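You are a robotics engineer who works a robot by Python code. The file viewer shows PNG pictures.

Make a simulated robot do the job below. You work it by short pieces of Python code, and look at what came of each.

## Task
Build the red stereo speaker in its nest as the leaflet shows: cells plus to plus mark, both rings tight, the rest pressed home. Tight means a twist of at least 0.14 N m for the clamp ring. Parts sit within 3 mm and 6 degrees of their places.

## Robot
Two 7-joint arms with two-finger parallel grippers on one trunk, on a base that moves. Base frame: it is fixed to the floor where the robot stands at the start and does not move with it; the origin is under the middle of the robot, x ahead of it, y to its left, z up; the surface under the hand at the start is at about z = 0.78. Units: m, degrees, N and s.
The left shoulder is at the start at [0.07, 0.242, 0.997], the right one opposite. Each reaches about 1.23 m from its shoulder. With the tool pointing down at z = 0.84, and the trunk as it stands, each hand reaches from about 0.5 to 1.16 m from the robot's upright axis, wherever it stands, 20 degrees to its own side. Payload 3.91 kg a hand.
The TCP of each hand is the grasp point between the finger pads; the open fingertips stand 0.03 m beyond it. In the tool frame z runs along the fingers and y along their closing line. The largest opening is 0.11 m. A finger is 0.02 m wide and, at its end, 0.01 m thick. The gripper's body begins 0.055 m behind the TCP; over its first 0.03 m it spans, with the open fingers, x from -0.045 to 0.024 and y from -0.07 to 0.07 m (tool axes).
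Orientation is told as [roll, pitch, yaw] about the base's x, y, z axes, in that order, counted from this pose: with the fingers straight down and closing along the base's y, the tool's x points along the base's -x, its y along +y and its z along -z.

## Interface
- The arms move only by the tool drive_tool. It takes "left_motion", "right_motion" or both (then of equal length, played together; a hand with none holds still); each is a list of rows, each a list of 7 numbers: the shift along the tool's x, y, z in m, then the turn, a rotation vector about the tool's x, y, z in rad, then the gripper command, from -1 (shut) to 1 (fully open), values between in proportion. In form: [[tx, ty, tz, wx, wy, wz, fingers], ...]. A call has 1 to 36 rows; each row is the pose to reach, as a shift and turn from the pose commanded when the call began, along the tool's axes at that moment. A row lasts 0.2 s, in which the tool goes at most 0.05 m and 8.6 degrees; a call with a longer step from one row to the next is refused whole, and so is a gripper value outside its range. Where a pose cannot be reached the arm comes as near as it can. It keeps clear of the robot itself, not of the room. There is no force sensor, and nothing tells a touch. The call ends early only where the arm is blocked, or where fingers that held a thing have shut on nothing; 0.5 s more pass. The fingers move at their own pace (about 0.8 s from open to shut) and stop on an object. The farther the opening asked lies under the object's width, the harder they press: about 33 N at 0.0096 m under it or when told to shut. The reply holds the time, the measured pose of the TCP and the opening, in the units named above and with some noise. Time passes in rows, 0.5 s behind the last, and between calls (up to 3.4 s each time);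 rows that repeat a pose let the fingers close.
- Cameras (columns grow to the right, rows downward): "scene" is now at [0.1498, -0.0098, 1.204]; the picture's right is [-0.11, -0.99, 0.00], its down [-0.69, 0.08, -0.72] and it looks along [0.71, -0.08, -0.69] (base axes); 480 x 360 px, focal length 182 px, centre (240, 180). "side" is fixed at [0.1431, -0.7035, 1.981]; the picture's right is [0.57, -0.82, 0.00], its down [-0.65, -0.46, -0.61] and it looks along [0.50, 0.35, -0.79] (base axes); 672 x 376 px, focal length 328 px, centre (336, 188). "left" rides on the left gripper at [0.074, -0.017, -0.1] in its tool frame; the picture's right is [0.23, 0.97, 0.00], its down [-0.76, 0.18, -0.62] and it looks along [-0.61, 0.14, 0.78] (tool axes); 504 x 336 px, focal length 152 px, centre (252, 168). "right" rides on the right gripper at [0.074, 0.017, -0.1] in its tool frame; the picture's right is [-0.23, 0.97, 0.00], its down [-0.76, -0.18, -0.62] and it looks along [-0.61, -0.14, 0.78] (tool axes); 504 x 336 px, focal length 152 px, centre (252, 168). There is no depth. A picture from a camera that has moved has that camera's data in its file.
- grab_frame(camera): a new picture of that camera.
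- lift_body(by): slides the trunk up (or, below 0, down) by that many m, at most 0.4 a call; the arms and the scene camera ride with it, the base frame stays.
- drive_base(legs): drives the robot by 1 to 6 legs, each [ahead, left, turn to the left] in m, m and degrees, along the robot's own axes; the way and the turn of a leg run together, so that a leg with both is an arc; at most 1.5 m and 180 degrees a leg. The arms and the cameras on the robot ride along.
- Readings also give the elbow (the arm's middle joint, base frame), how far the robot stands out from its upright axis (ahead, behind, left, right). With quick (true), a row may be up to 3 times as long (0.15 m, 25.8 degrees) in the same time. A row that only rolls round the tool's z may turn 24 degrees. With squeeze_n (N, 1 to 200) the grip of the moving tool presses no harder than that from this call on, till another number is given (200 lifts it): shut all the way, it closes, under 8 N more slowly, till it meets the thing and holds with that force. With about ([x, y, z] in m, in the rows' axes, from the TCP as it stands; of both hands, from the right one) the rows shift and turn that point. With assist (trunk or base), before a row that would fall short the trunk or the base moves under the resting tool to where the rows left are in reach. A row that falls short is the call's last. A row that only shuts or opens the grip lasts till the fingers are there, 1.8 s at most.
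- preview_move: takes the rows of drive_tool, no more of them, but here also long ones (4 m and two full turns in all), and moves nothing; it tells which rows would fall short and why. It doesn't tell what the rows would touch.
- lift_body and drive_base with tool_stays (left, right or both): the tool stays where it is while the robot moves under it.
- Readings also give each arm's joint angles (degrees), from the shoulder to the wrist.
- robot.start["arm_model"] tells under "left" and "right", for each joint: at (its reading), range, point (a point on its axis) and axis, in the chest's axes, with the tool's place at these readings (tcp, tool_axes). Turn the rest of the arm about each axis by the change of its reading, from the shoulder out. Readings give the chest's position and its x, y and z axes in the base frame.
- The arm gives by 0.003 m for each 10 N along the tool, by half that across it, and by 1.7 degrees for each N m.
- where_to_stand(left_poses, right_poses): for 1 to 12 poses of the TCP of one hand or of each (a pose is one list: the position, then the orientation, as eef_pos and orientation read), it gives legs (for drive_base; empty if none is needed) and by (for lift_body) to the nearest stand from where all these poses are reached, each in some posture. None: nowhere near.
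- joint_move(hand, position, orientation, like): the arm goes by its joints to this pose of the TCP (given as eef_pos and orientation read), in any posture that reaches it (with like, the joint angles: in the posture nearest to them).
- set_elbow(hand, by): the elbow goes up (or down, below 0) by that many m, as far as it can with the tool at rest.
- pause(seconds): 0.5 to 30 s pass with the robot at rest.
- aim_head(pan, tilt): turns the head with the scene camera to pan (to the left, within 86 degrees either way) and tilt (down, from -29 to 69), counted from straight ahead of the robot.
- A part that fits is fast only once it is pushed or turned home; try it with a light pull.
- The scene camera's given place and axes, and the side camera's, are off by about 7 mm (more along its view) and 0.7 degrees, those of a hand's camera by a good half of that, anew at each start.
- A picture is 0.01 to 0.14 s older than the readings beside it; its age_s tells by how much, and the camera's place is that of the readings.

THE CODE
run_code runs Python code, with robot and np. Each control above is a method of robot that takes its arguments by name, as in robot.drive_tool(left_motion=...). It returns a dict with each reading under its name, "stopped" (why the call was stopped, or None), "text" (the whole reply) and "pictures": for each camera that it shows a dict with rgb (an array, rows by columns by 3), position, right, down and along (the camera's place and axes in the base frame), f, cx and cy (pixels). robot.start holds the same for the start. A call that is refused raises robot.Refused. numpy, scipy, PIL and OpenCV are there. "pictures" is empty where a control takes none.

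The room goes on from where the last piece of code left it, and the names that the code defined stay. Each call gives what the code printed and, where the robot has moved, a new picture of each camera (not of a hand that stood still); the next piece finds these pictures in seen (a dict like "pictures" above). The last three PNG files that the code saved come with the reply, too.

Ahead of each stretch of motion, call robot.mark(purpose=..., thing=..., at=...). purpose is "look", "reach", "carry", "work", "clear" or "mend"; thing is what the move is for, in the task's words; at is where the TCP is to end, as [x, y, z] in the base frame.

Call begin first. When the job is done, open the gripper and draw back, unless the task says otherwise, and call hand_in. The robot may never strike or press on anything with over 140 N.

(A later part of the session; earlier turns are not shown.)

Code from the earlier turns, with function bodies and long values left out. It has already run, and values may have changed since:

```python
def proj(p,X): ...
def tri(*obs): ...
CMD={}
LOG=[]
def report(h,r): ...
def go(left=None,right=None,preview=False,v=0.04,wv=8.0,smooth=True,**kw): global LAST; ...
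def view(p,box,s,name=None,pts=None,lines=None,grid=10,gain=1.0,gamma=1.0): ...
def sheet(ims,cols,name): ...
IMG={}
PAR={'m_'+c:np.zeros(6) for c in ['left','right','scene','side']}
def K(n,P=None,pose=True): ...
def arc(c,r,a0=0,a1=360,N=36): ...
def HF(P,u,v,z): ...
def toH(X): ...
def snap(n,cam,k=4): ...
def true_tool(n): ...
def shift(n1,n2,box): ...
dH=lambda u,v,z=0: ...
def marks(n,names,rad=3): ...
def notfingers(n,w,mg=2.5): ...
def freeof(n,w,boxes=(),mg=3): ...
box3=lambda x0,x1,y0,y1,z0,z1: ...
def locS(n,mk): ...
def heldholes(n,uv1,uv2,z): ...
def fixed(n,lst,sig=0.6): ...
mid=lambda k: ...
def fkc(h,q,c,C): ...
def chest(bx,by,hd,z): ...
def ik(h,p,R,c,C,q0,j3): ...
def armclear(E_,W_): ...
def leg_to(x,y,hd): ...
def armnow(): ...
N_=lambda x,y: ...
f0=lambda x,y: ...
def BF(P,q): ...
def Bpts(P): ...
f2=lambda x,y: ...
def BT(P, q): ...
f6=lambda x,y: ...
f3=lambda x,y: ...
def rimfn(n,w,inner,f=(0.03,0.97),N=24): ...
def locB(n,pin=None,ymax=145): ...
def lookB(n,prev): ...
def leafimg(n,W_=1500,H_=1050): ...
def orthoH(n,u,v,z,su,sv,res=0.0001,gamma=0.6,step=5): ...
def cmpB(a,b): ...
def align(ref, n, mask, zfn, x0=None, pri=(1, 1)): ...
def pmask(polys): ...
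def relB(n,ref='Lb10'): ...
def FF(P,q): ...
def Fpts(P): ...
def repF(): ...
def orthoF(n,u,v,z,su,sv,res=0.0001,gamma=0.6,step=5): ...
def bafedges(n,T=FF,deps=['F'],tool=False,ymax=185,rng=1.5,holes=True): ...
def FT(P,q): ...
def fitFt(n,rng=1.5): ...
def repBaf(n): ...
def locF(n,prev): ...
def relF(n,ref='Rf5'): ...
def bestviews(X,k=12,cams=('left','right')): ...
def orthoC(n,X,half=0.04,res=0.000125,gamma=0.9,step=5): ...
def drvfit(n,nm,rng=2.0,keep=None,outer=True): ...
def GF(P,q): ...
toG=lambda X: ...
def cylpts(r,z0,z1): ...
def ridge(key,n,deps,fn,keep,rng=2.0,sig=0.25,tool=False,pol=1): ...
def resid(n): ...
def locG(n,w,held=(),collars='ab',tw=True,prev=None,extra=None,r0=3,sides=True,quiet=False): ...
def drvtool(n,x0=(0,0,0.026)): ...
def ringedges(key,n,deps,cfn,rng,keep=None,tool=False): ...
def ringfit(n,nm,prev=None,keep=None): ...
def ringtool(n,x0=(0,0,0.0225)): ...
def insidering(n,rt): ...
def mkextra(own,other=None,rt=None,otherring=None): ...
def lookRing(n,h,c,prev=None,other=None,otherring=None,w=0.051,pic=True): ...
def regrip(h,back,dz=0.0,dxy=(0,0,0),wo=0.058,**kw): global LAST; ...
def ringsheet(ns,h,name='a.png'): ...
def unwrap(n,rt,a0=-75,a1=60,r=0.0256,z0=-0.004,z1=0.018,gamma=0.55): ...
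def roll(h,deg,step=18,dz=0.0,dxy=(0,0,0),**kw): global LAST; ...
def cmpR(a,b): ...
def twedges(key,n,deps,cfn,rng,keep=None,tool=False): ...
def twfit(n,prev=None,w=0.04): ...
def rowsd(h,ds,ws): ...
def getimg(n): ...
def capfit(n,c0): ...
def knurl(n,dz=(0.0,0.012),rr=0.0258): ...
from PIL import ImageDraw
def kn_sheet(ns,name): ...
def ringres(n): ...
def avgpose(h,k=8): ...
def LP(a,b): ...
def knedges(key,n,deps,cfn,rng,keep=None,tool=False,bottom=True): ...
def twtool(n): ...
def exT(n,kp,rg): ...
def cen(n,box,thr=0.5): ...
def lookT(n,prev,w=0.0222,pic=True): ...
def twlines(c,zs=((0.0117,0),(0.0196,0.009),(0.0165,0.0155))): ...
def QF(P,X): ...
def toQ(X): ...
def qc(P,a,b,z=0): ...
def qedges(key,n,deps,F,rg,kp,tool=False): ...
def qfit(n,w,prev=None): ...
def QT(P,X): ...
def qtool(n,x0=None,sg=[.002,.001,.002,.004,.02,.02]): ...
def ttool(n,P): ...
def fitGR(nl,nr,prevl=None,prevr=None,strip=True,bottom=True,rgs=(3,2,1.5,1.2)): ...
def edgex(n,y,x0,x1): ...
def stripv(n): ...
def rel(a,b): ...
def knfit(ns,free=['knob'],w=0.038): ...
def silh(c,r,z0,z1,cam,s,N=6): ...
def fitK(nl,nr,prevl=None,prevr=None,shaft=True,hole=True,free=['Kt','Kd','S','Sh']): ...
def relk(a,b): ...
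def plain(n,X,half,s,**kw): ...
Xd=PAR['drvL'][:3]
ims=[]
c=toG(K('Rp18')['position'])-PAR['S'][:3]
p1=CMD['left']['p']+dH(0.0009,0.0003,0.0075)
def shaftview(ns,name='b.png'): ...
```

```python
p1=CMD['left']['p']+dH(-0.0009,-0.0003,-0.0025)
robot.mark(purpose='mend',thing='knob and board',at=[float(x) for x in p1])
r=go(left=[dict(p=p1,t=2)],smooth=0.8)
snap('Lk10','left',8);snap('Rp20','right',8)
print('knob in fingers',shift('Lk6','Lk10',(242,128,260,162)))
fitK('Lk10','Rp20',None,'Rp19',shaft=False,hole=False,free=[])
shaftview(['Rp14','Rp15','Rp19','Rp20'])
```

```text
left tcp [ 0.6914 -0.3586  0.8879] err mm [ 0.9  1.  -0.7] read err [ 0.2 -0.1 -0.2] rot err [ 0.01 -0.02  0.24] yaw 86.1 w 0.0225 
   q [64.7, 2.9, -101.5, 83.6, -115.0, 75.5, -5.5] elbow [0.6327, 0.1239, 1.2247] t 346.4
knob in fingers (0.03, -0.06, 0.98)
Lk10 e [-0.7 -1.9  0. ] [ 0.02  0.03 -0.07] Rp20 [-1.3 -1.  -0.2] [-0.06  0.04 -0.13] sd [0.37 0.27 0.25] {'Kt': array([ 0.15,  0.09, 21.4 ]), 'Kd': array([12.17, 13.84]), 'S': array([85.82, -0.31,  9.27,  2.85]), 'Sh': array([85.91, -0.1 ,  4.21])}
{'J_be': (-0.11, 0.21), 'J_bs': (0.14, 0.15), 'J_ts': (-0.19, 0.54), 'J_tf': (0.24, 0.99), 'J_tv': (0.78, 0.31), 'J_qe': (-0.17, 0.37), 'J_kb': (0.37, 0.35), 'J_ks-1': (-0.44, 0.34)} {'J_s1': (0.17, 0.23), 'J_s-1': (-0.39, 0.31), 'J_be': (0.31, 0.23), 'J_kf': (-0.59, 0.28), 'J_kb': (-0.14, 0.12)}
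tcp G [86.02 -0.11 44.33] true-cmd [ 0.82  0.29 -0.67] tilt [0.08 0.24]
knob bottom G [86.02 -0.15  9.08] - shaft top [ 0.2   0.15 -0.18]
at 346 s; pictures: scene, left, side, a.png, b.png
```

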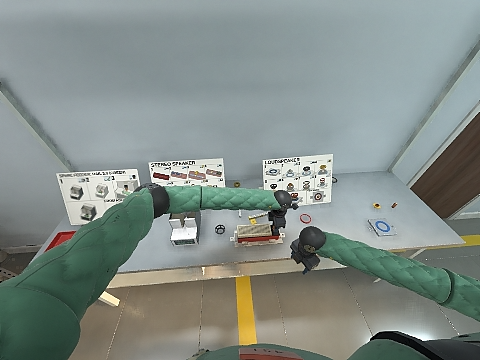

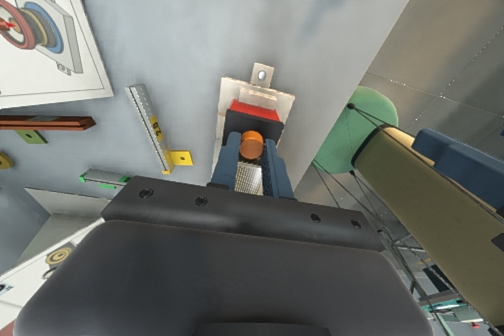

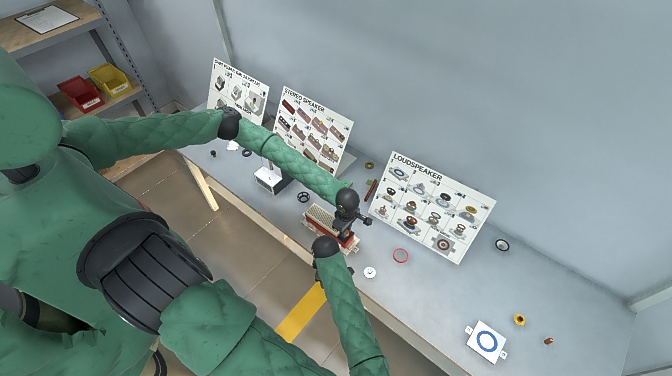

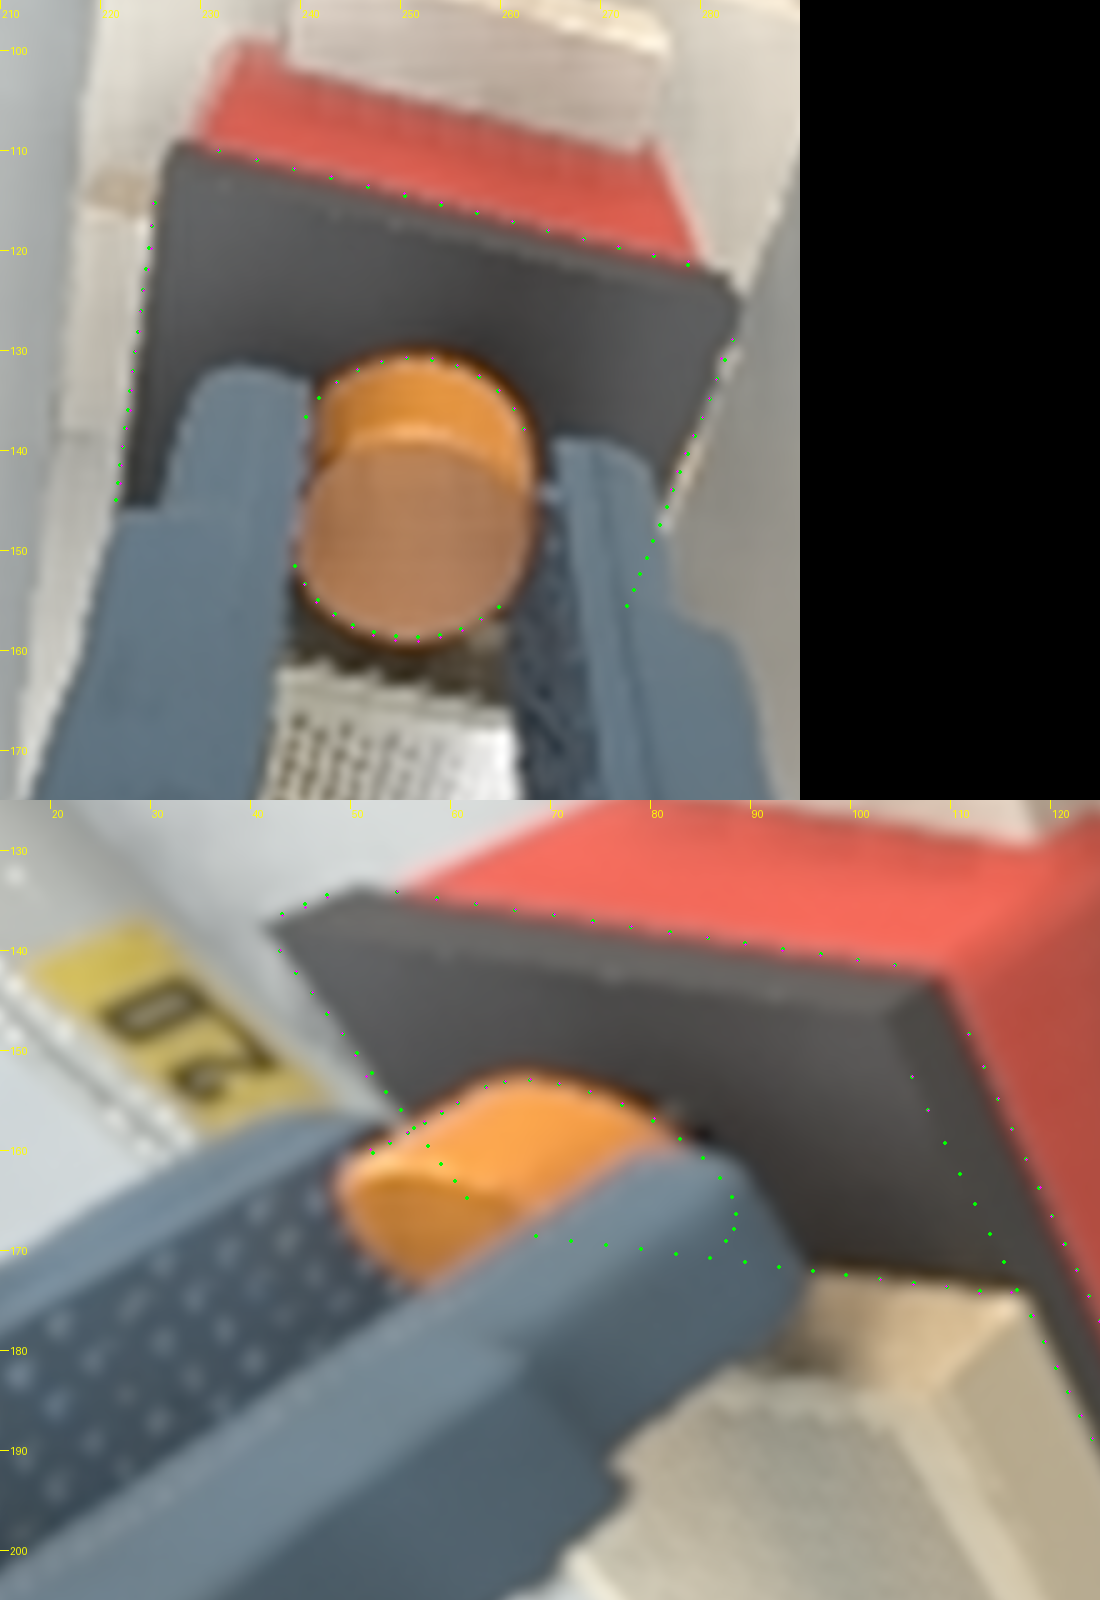

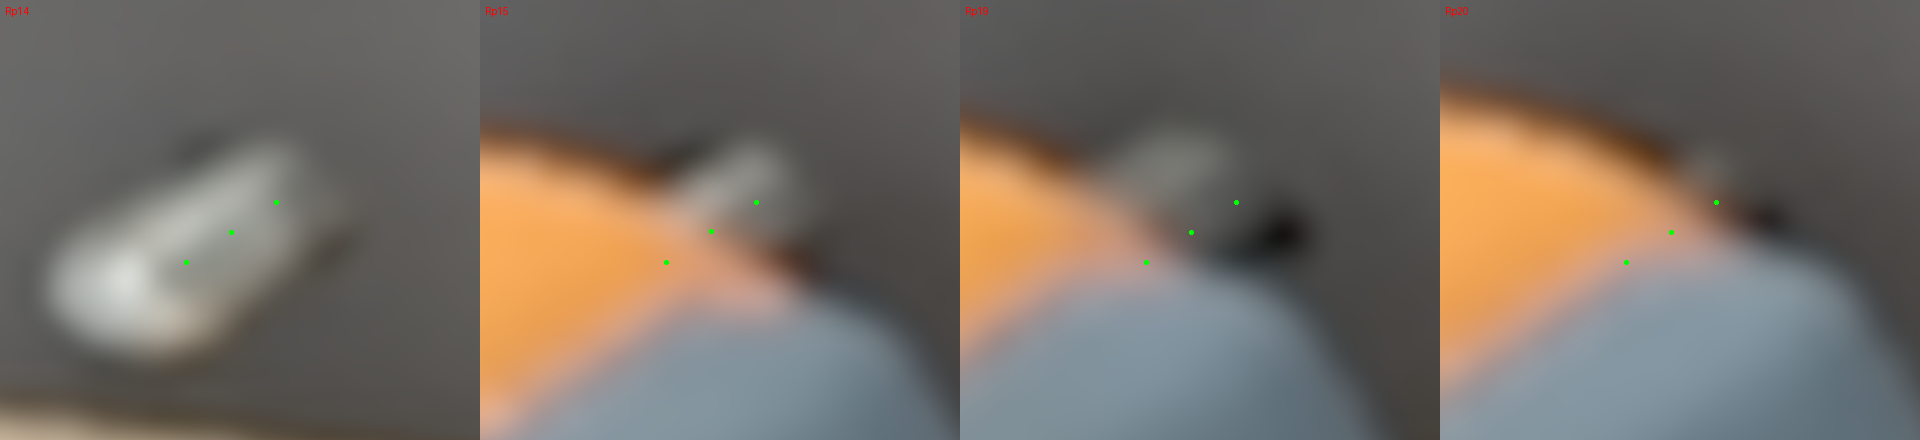

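```python
p1=CMD['left']['p']+dH(-0.0002,0.0001,-0.0085)
robot.mark(purpose='mend',thing='knob and board',at=[float(x) for x in p1])
r=go(left=[dict(p=p1,t=4.5)],smooth=0.5)
snap('Lk11','left',8);snap('Rp21','right',8)
print('knob in fingers',shift('Lk6','Lk11',(242,128,260,162)))
fitK('Lk11','Rp21',None,'Rp20',shaft=False,hole=False,free=[])
relk('Rp17','Rp21')
```

```text
left tcp [ 0.6913 -0.3585  0.8797] err mm [ 0.7  0.9 -0.4] read err [-0.4  0.7  0.1] rot err [-0.15 -0.08  0.29] yaw 86.1 w 0.0225 
   q [64.3, 2.8, -101.8, 82.9, -115.3, 74.9, -5.8] elbow [0.6326, 0.1216, 1.2179] t 347.7
knob in fingers (0.02, 0.01, 1.0)
Lk11 e [-0.3 -1.4  0.2] [ 0.02  0.04 -0.08] Rp21 [-1.7 -1.3  0. ] [-0.05  0.   -0.11] sd [0.36 0.26 0.25] {'Kt': array([ 0.15,  0.09, 21.4 ]), 'Kd': array([12.17, 13.84]), 'S': array([85.82, -0.31,  9.27,  2.85]), 'Sh': array([85.91, -0.1 ,  4.21])}
{'J_be': (-0.21, 0.22), 'J_bs': (0.16, 0.16), 'J_ts': (-0.12, 0.7), 'J_tf': (0.01, 0.21), 'J_tv': (0.69, 0.0), 'J_qe': (-0.56, 0.16), 'J_kb': (0.48, 0.58), 'J_ks-1': (-0.62, 0.22)} {'J_s1': (0.21, 0.22), 'J_s-1': (-0.44, 0.49), 'J_be': (0.4, 0.15), 'J_kf': (-0.66, 0.27), 'J_kb': (0.05, 0.14)}
tcp G [85.41  0.17 36.39] true-cmd [ 0.41  0.47 -0.11] tilt [0.14 0.08]
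knob bottom G [85.5   0.16  1.15] - shaft top [-0.32  0.47 -8.12]
Rp17 Rp21 knob (0.75, 1.06, 0.98) finger (0.68, 1.13, 1.0) baffle (0.6, 0.6, 1.0) (0.42, 0.53, 1.0) grille (0.58, 0.64, 0.97) nest (0.32, 0.44, 0.92) (0.39, 0.35, 0.98)
at 348 s; pictures: scene, left, side, a.png
```

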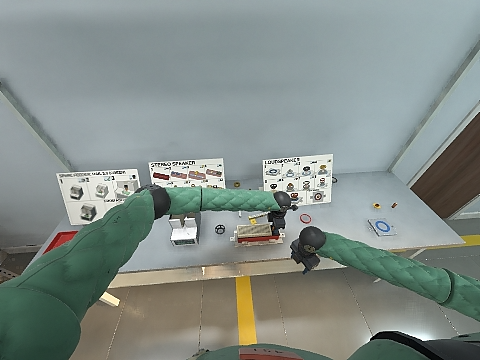

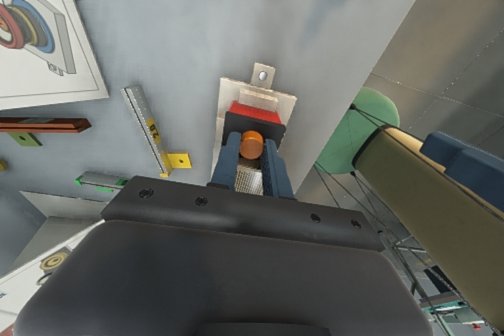

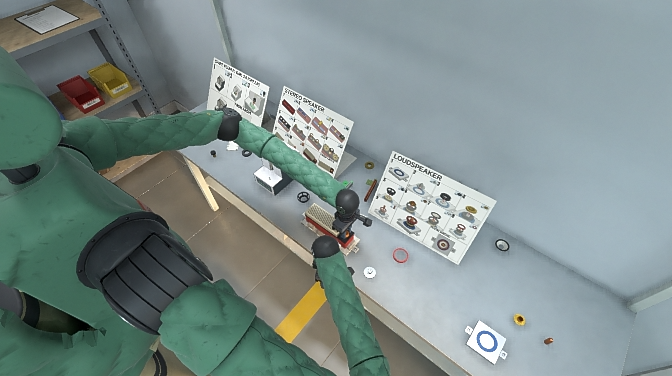

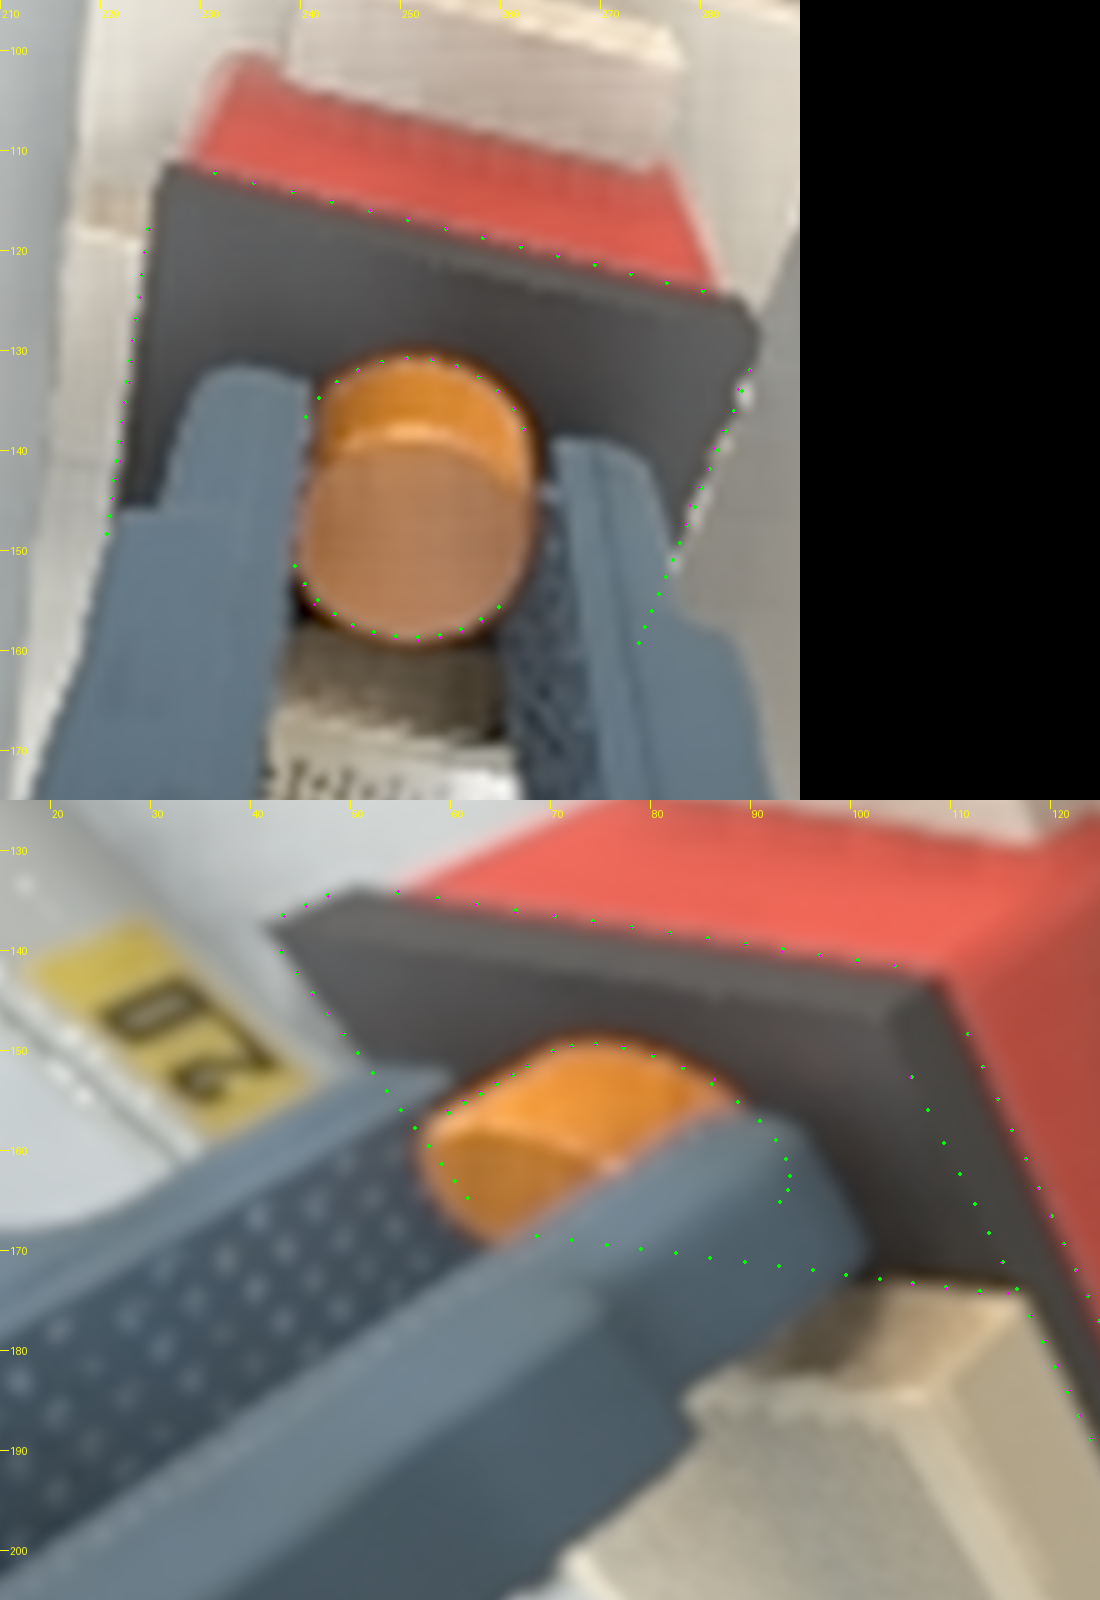

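```python
def rl(z): return [HF(PAR,np.array([0.042,0.1]),np.array([v,v]),np.array([z,z])) if False else np.array([HF(PAR,0.042,v,z),HF(PAR,0.1,v,z)]) for v in (-0.0195,-0.0162,0.0162,0.0195)]
Xp=HF(PAR,0.0948,-0.018,0.006);Xp1=HF(PAR,0.047,-0.018,0.006)
sheet([plain(n,X_,13,18,gamma=0.6,gain=1.3,grid=5) for X_ in (Xp,Xp1) for n in ['L6','L7','L20','L21']],4,'a.png')
sheet([plain(n,X_,13,18,gamma=0.6,gain=1.3,grid=5) for X_ in (Xp,Xp1) for n in ['L18','L19','Lb27','Lb28']],4,'b.png')
sheet([plain(n,HF(PAR,-0.0328,0,0.025),36,6.5,gamma=0.7) for n in ['R8','R9','R10','R12','R14','R15','R16','R17']],4,'c.png')
print([(float(a),b,c) for a,b,c in bestviews(Xp,200) if b[:2] not in('Lb','Ld','Lr','Lt','Lg','Lk','Rf','Rd','Rr','Rp')])
```

```text
[(1.57, 'L20', 16), (1.55, 'L21', 16), (1.38, 'L19', 15), (1.14, 'L18', 12), (1.09, 'R1', 29), (1.06, 'L7', 49), (1.01, 'L6', 50), (0.92, 'R8', 47), (0.91, 'R9', 47), (0.9, 'R17', 46), (0.9, 'R16', 46), (0.9, 'R14', 46), (0.9, 'R12', 46), (0.9, 'R11', 46), (0.9, 'R10', 46), (0.89, 'R15', 46), (0.89, 'R13', 46), (0.87, 'R7', 45), (0.8, 'R6', 42), (0.71, 'L9', 73), (0.7, 'L8', 53), (0.57, 'L5', 45), (0.34, 'L15', 79), (0.24, 'L4', 65)]
at 348 s; pictures: a.png, b.png, c.png
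```

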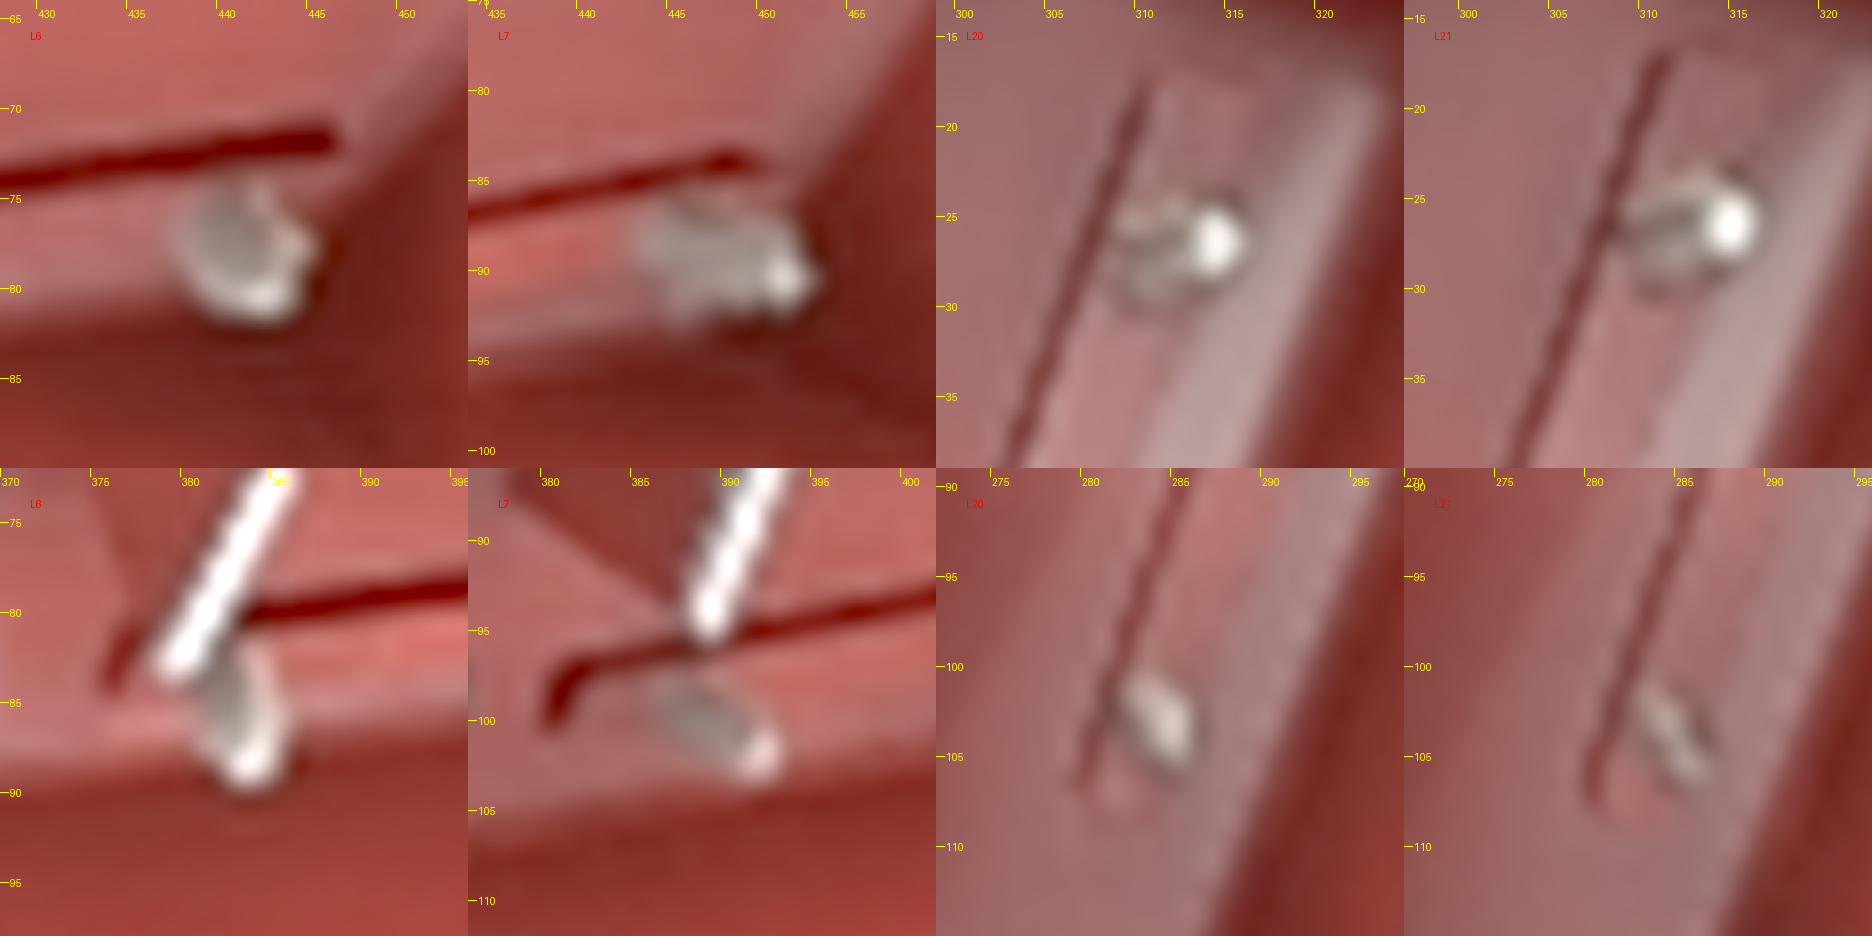

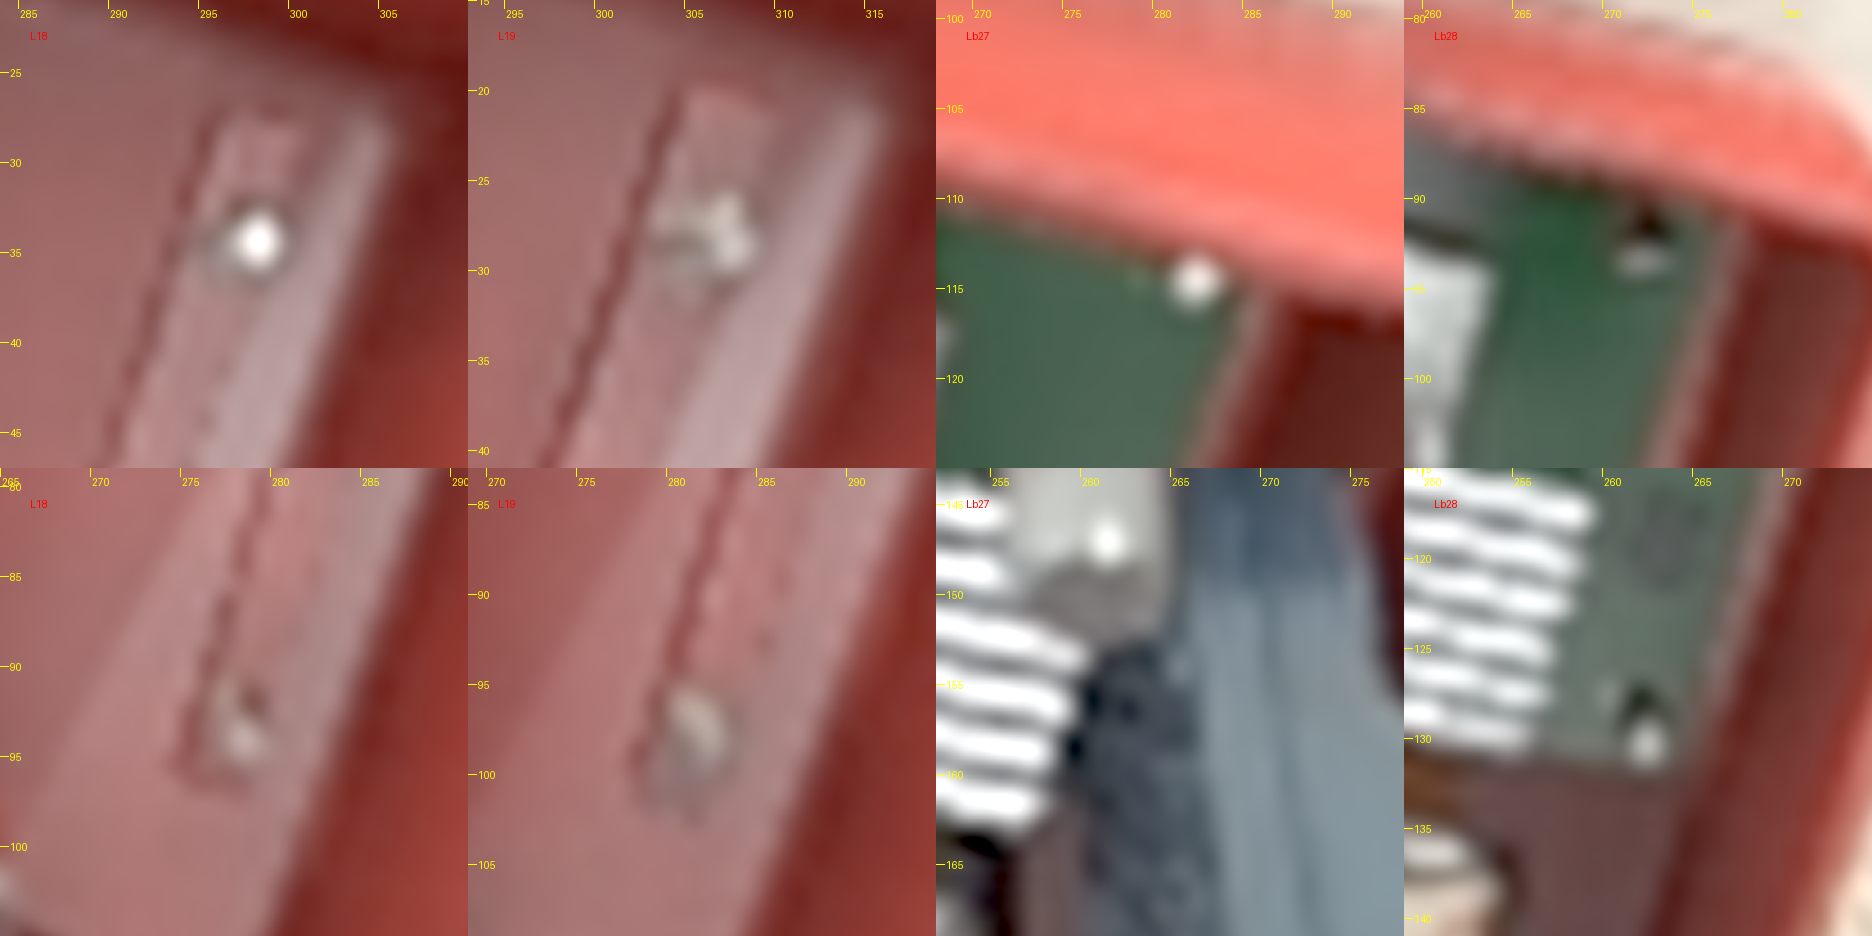

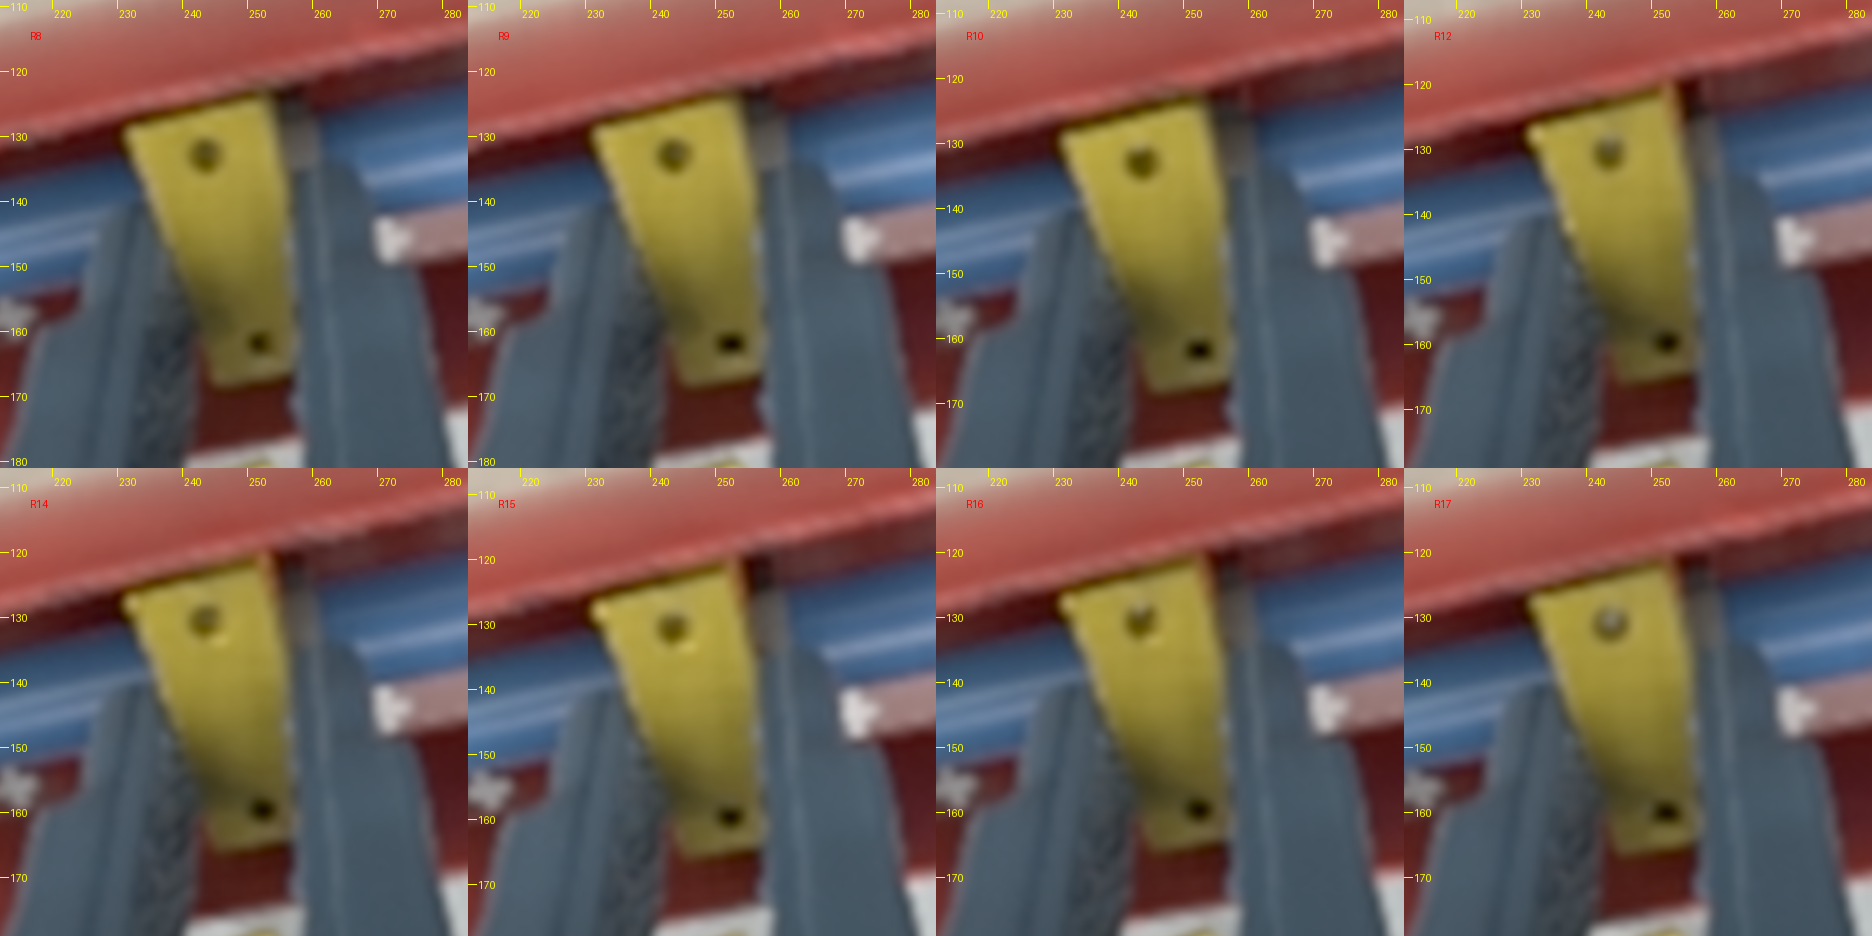

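```python
tops={'big':[('L7',451.4,90.3),('L20',314.4,26.3),('L21',315.1,26.5),('L18',298.4,34.3),('L19',307.3,27.8),('L6',443.2,79.2)],'small':[('L7',391.9,101.8),('L6',383.9,88.2),('L18',278.7,94.0),('L20',285.3,104.2),('L21',286,105.2)]}
bases={'big':[('L7',445.9,88.6),('L6',440.3,76.9),('L20',311.3,27.4),('L21',311.9,27.5)],'small':[('L7',387.7,99.3),('L6',382.2,83.7),('L20',283.5,102.0),('L21',284,102.5)]}
for k in tops:
    Xt,e=tri(*[(K(n),u,v) for n,u,v in tops[k]]);Xb_,e2=tri(*[(K(n),u,v) for n,u,v in bases[k]]);print(k,'top',np.round(toH(Xt)*1000,1),np.round(e*1000,1),'base',np.round(toH(Xb_)*1000,1),np.round(e2*1000,1))
    T_={n:(u,v) for n,u,v in tops[k]}
    for n,u,v in bases[k]:
        d=(proj(K(n),Xt)-proj(K(n),Xt-[0,0,0.001]));print('  ',n,'pin height',round((np.array(T_[n])-[u,v])@d/(d@d),1))
    d=(proj(K('Lb28'),Xt)-proj(K('Lb28'),Xt-[0,0,0.001]));print('  Lb28 px/mm',d,proj(K('Lb28'),Xt))
for n,x in [('L6',420),('L6',400),('L7',420),('L7',400)]:
    P0=proj(K(n),np.array([HF(PAR,u,-0.016,0) for u in(0.042,0.1)]));P1=proj(K(n),np.array([HF(PAR,u,-0.016,0.001) for u in(0.042,0.1)]))
    y0=np.interp(x,P0[:,0],P0[:,1]);y1=np.interp(x,P1[:,0],P1[:,1]);g=(getimg(n)[int(y0)-4:int(y0)+8,x,1]/255)**2.2;print(n,x,'px/mm',round(y1-y0,2),np.round(g,3),'width px',round(((np.median(g)-g)/(np.median(g)-0.02)).sum(),2))
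```

```text
big top [ 95.  -18.3   9.6] [0.6 0.6 1.4 0.3 0.7 0.8] base [ 94.7 -18.5   4.7] [0.3 0.2 1.  0.9]
   L7 pin height 5.7
   L6 pin height 4.3
   L20 pin height 6.0
   L21 pin height 6.6
  Lb28 px/mm [0.0901 0.2006] [273.5541  92.9638]
small top [ 46.8 -18.3  10.4] [0.1 0.1 0.5 0.9 1.3] base [ 46.6 -18.3   3.6] [0.5 0.2 1.1 0.8]
   L7 pin height 6.5
   L6 pin height 7.0
   L20 pin height 6.5
   L21 pin height 7.8
  Lb28 px/mm [0.0375 0.3101] [262.6085 130.0122]
L6 420 px/mm 0.69 [0.021 0.023 0.024 0.022 0.001 0.    0.014 0.029 0.025 0.029 0.045 0.03 ] width px 5.56
L6 400 px/mm 0.67 [0.021 0.022 0.028 0.017 0.    0.001 0.027 0.032 0.033 0.038 0.033 0.016] width px 5.74
L7 420 px/mm 0.53 [0.024 0.022 0.022 0.025 0.013 0.    0.008 0.027 0.024 0.024 0.023 0.027] width px 12.06
L7 400 px/mm 0.51 [0.024 0.025 0.024 0.024 0.01  0.    0.009 0.025 0.024 0.025 0.023 0.025] width px 11.89
at 348 s; pictures: none, as the robot has not moved
```

```python
p1=CMD['left']['p']+dH(0,0,-0.0095)
robot.mark(purpose='work',thing='knob',at=[float(x) for x in p1])
r=go(left=[dict(p=p1,t=3.5)],smooth=1)
snap('Lk12','left',8);snap('Rp22','right',8)
print('knob in fingers',shift('Lk6','Lk12',(242,128,260,162)))
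fitK('Lk12','Rp22',None,'Rp21',shaft=False,hole=False,free=[])
relk('Rp17','Rp22')
```

```text
left tcp [ 0.6915 -0.3586  0.8794] err mm [0.9 0.8 8.8] read err [-0.3  0.6  9.3] rot err [-0.11 -0.12  0.3 ] yaw 86.1 w 0.0225 
   q [64.2, 2.6, -101.8, 82.4, -115.2, 74.9, -6.1] elbow [0.6268, 0.1205, 1.2198] t 348.8
knob in fingers (0.04, 0.0, 0.99)
Lk12 e [-0.2 -1.3  0.3] [ 0.03  0.03 -0.07] Rp22 [-1.8 -1.2  0.1] [-0.04  0.   -0.13] sd [0.36 0.26 0.25] {'Kt': array([ 0.15,  0.09, 21.4 ]), 'Kd': array([12.17, 13.84]), 'S': array([85.82, -0.31,  9.27,  2.85]), 'Sh': array([85.91, -0.1 ,  4.21])}
{'J_be': (-0.2, 0.22), 'J_bs': (0.18, 0.17), 'J_ts': (-0.19, 0.52), 'J_tf': (0.02, 0.13), 'J_tv': (0.8, 0.16), 'J_qe': (-0.51, 0.16), 'J_kb': (0.39, 0.49), 'J_ks-1': (-0.72, 0.2)} {'J_s1': (0.07, 0.27), 'J_s-1': (-0.3, 0.53), 'J_be': (0.41, 0.15), 'J_kf': (-0.8, 0.4), 'J_kb': (0.07, 0.15)}
tcp G [85.44  0.42 36.14] true-cmd [0.44 0.72 9.14] tilt [0.19 0.12]
knob bottom G [85.51  0.45  0.9 ] - shaft top [-0.31  0.75 -8.37]
Rp17 Rp22 knob (0.23, 0.18, 0.99) finger (0.1, 0.33, 1.0) baffle (0.05, 0.03, 1.0) (-0.0, -0.0, 1.0) grille (0.04, -0.07, 1.0) nest (-0.06, 0.05, 0.98) (0.01, 0.04, 1.0)
at 349 s; pictures: scene, side, a.png
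```

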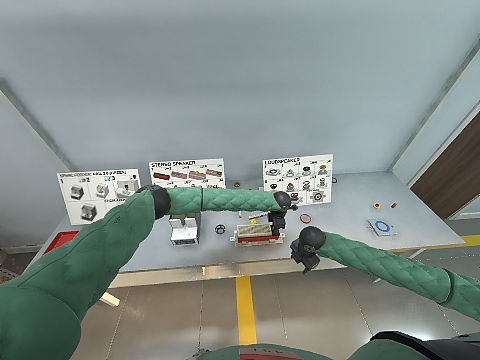

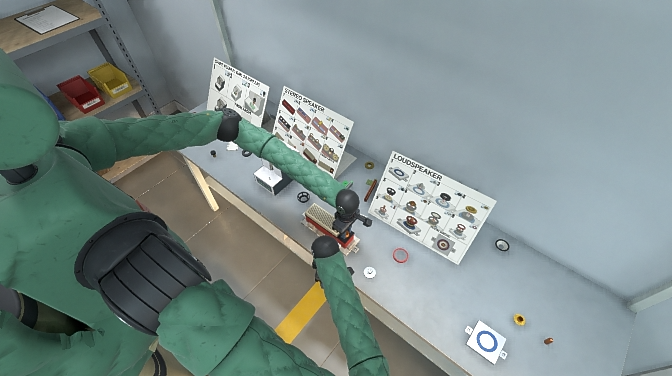

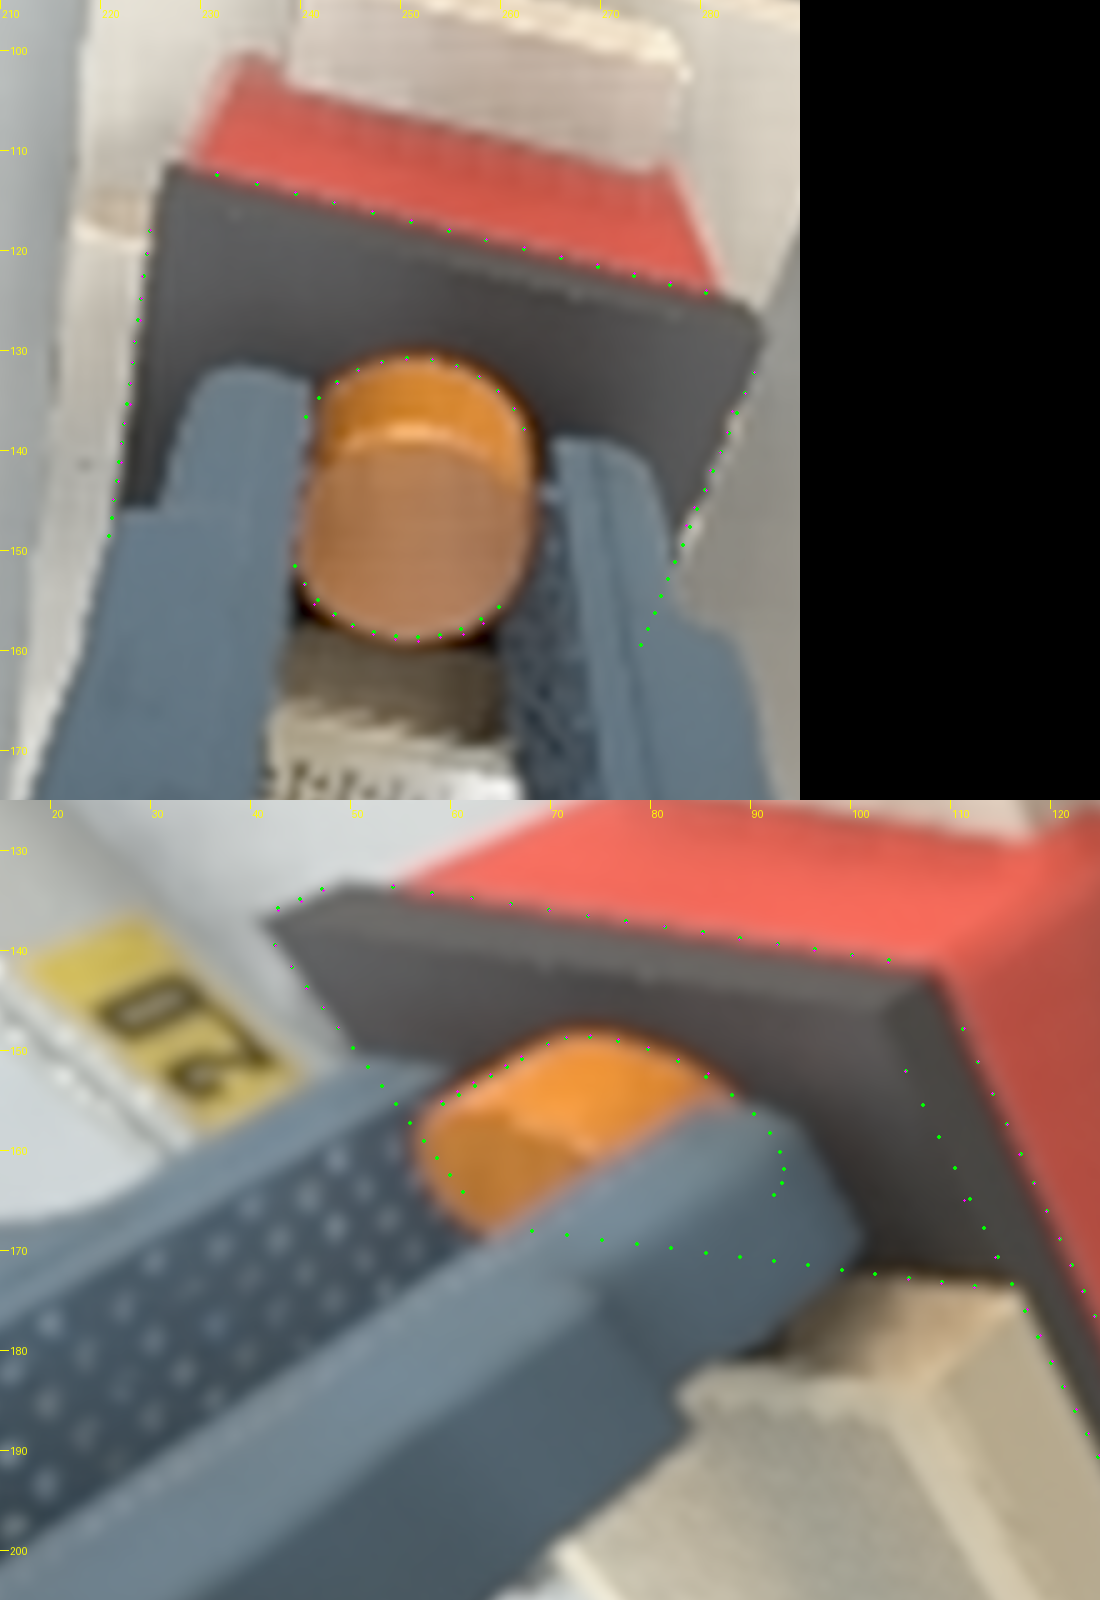

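```python
pE=np.array([0.665,-0.28,1.04])
robot.mark(purpose='clear',thing='knob',at=[float(x) for x in pE])
c=CMD['left'];rows=rowsd('left',[(0,0,0.004),(0,0,0.008),(0,0,0.008)],[0,0,0.038])
r=robot.drive_tool(left_motion=rows);LAST=r;print(r['stopped']);c['p']=c['p']+[0,0,0.008];c['w']=0.038;report('left',r)
assert r['left_width']>0.033
r=go(left=[dict(d=(0,0,0.035),t=1.8),dict(p=pE,w=0.08)])
snap('Le','left',8);snap('Re','right',8);snap('sc_e','scene',8);snap('sd_e','side',8)
view(K('Le'),np.array([170,0,350,170]),6,'a.png',gamma=0.8)
view(K('Re'),np.array([30,80,170,260]),6,'b.png',gamma=0.7)
relk('Rp21','Re');rel('Rp13','Re');print(r['text'])
sheet([view(K(n),np.array([140,50,620,376]),2,grid=0) for n in ['sd','sd_e']],2,'c.png')
```

```text
None
left tcp [ 0.6916 -0.3593  0.8778] err mm [ 1.   0.1 -0.8] read err [ 1.9 -0.2 -0.3] rot err [-0.03  0.13 -0.27] yaw 86.1 w 0.0377 
   q [64.2, 2.7, -101.9, 82.7, -115.2, 74.9, -6.4] elbow [0.6286, 0.1203, 1.2176] t 349.9
left tcp [ 0.6643 -0.2786  1.0412] err mm [-0.7  1.4  1.2] read err [ 0.2  1.  -0.1] rot err [-0.13 -0.31  0.1 ] yaw 86.1 w 0.0805 
   q [72.9, 13.5, -96.9, 104.4, -109.7, 83.8, 0.8] elbow [0.6584, 0.2206, 1.3025] t 352.3
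Rp21 Re knob (-0.67, 0.04, 0.67) finger ('far', np.float64(-4.0), np.float64(3.2)) baffle (-0.12, -0.26, 0.99) (0.07, -0.2, 1.0) grille (-0.17, -0.72, 0.77) nest (0.12, 0.15, 0.91) (-0.18, 0.32, 0.91)
Rp13 Re grille corner (0.11, -0.05, 0.99) far (-0.06, 0.01, 0.96) left corner (-0.07, -0.1, 0.98) baffle (-0.01, -0.18, 1.0) (0.14, -0.05, 1.0) shaft ('far', np.float64(2.0), np.float64(4.0)) nest (0.07, -0.03, 0.99) (0.09, -0.09, 0.98) knob ('far', np.float64(2.8), np.float64(4.0))
time_s: 352.3
left_eef_pos: [0.6652, -0.279, 1.0399]
left_orientation: [-0.4, 0.1, 86.2]
left_width: 0.0805
left_joint angles: [72.9, 13.5, -96.9, 104.4, -109.7, 83.8, 0.8]
left_elbow: [0.6584, 0.2206, 1.3025]
right_eef_pos: [0.4993, -0.4099, 0.8911]
right_orientation: [0.0, -0.5, 110.1]
right_width: 0.0646
right_joint angles: [5.8, 58.6, -45.0, 128.0, -137.6, 84.1, 123.4]
right_elbow: [0.1792, -0.7856, 1.1616]
left joints allow a turn about the tool's z of: [170.0, -190.0]
trunk travel left (down, up): [-0.905, 0.035]
robot x, y, heading: [0.0659, -0.095, -1.8]
stands out: [0.687, 0.27, 0.397, 0.79]
chest position: [0.0802, -0.1005, 1.4598]
chest axes: [[0.9996, -0.0263, -0.0075], [0.0264, 0.9996, 0.0034], [0.0074, -0.0036, 1.0]]
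head pan, tilt: [-6.5, 43.4]
at 352 s; pictures: scene, left, side, a.png, b.png, c.png
```

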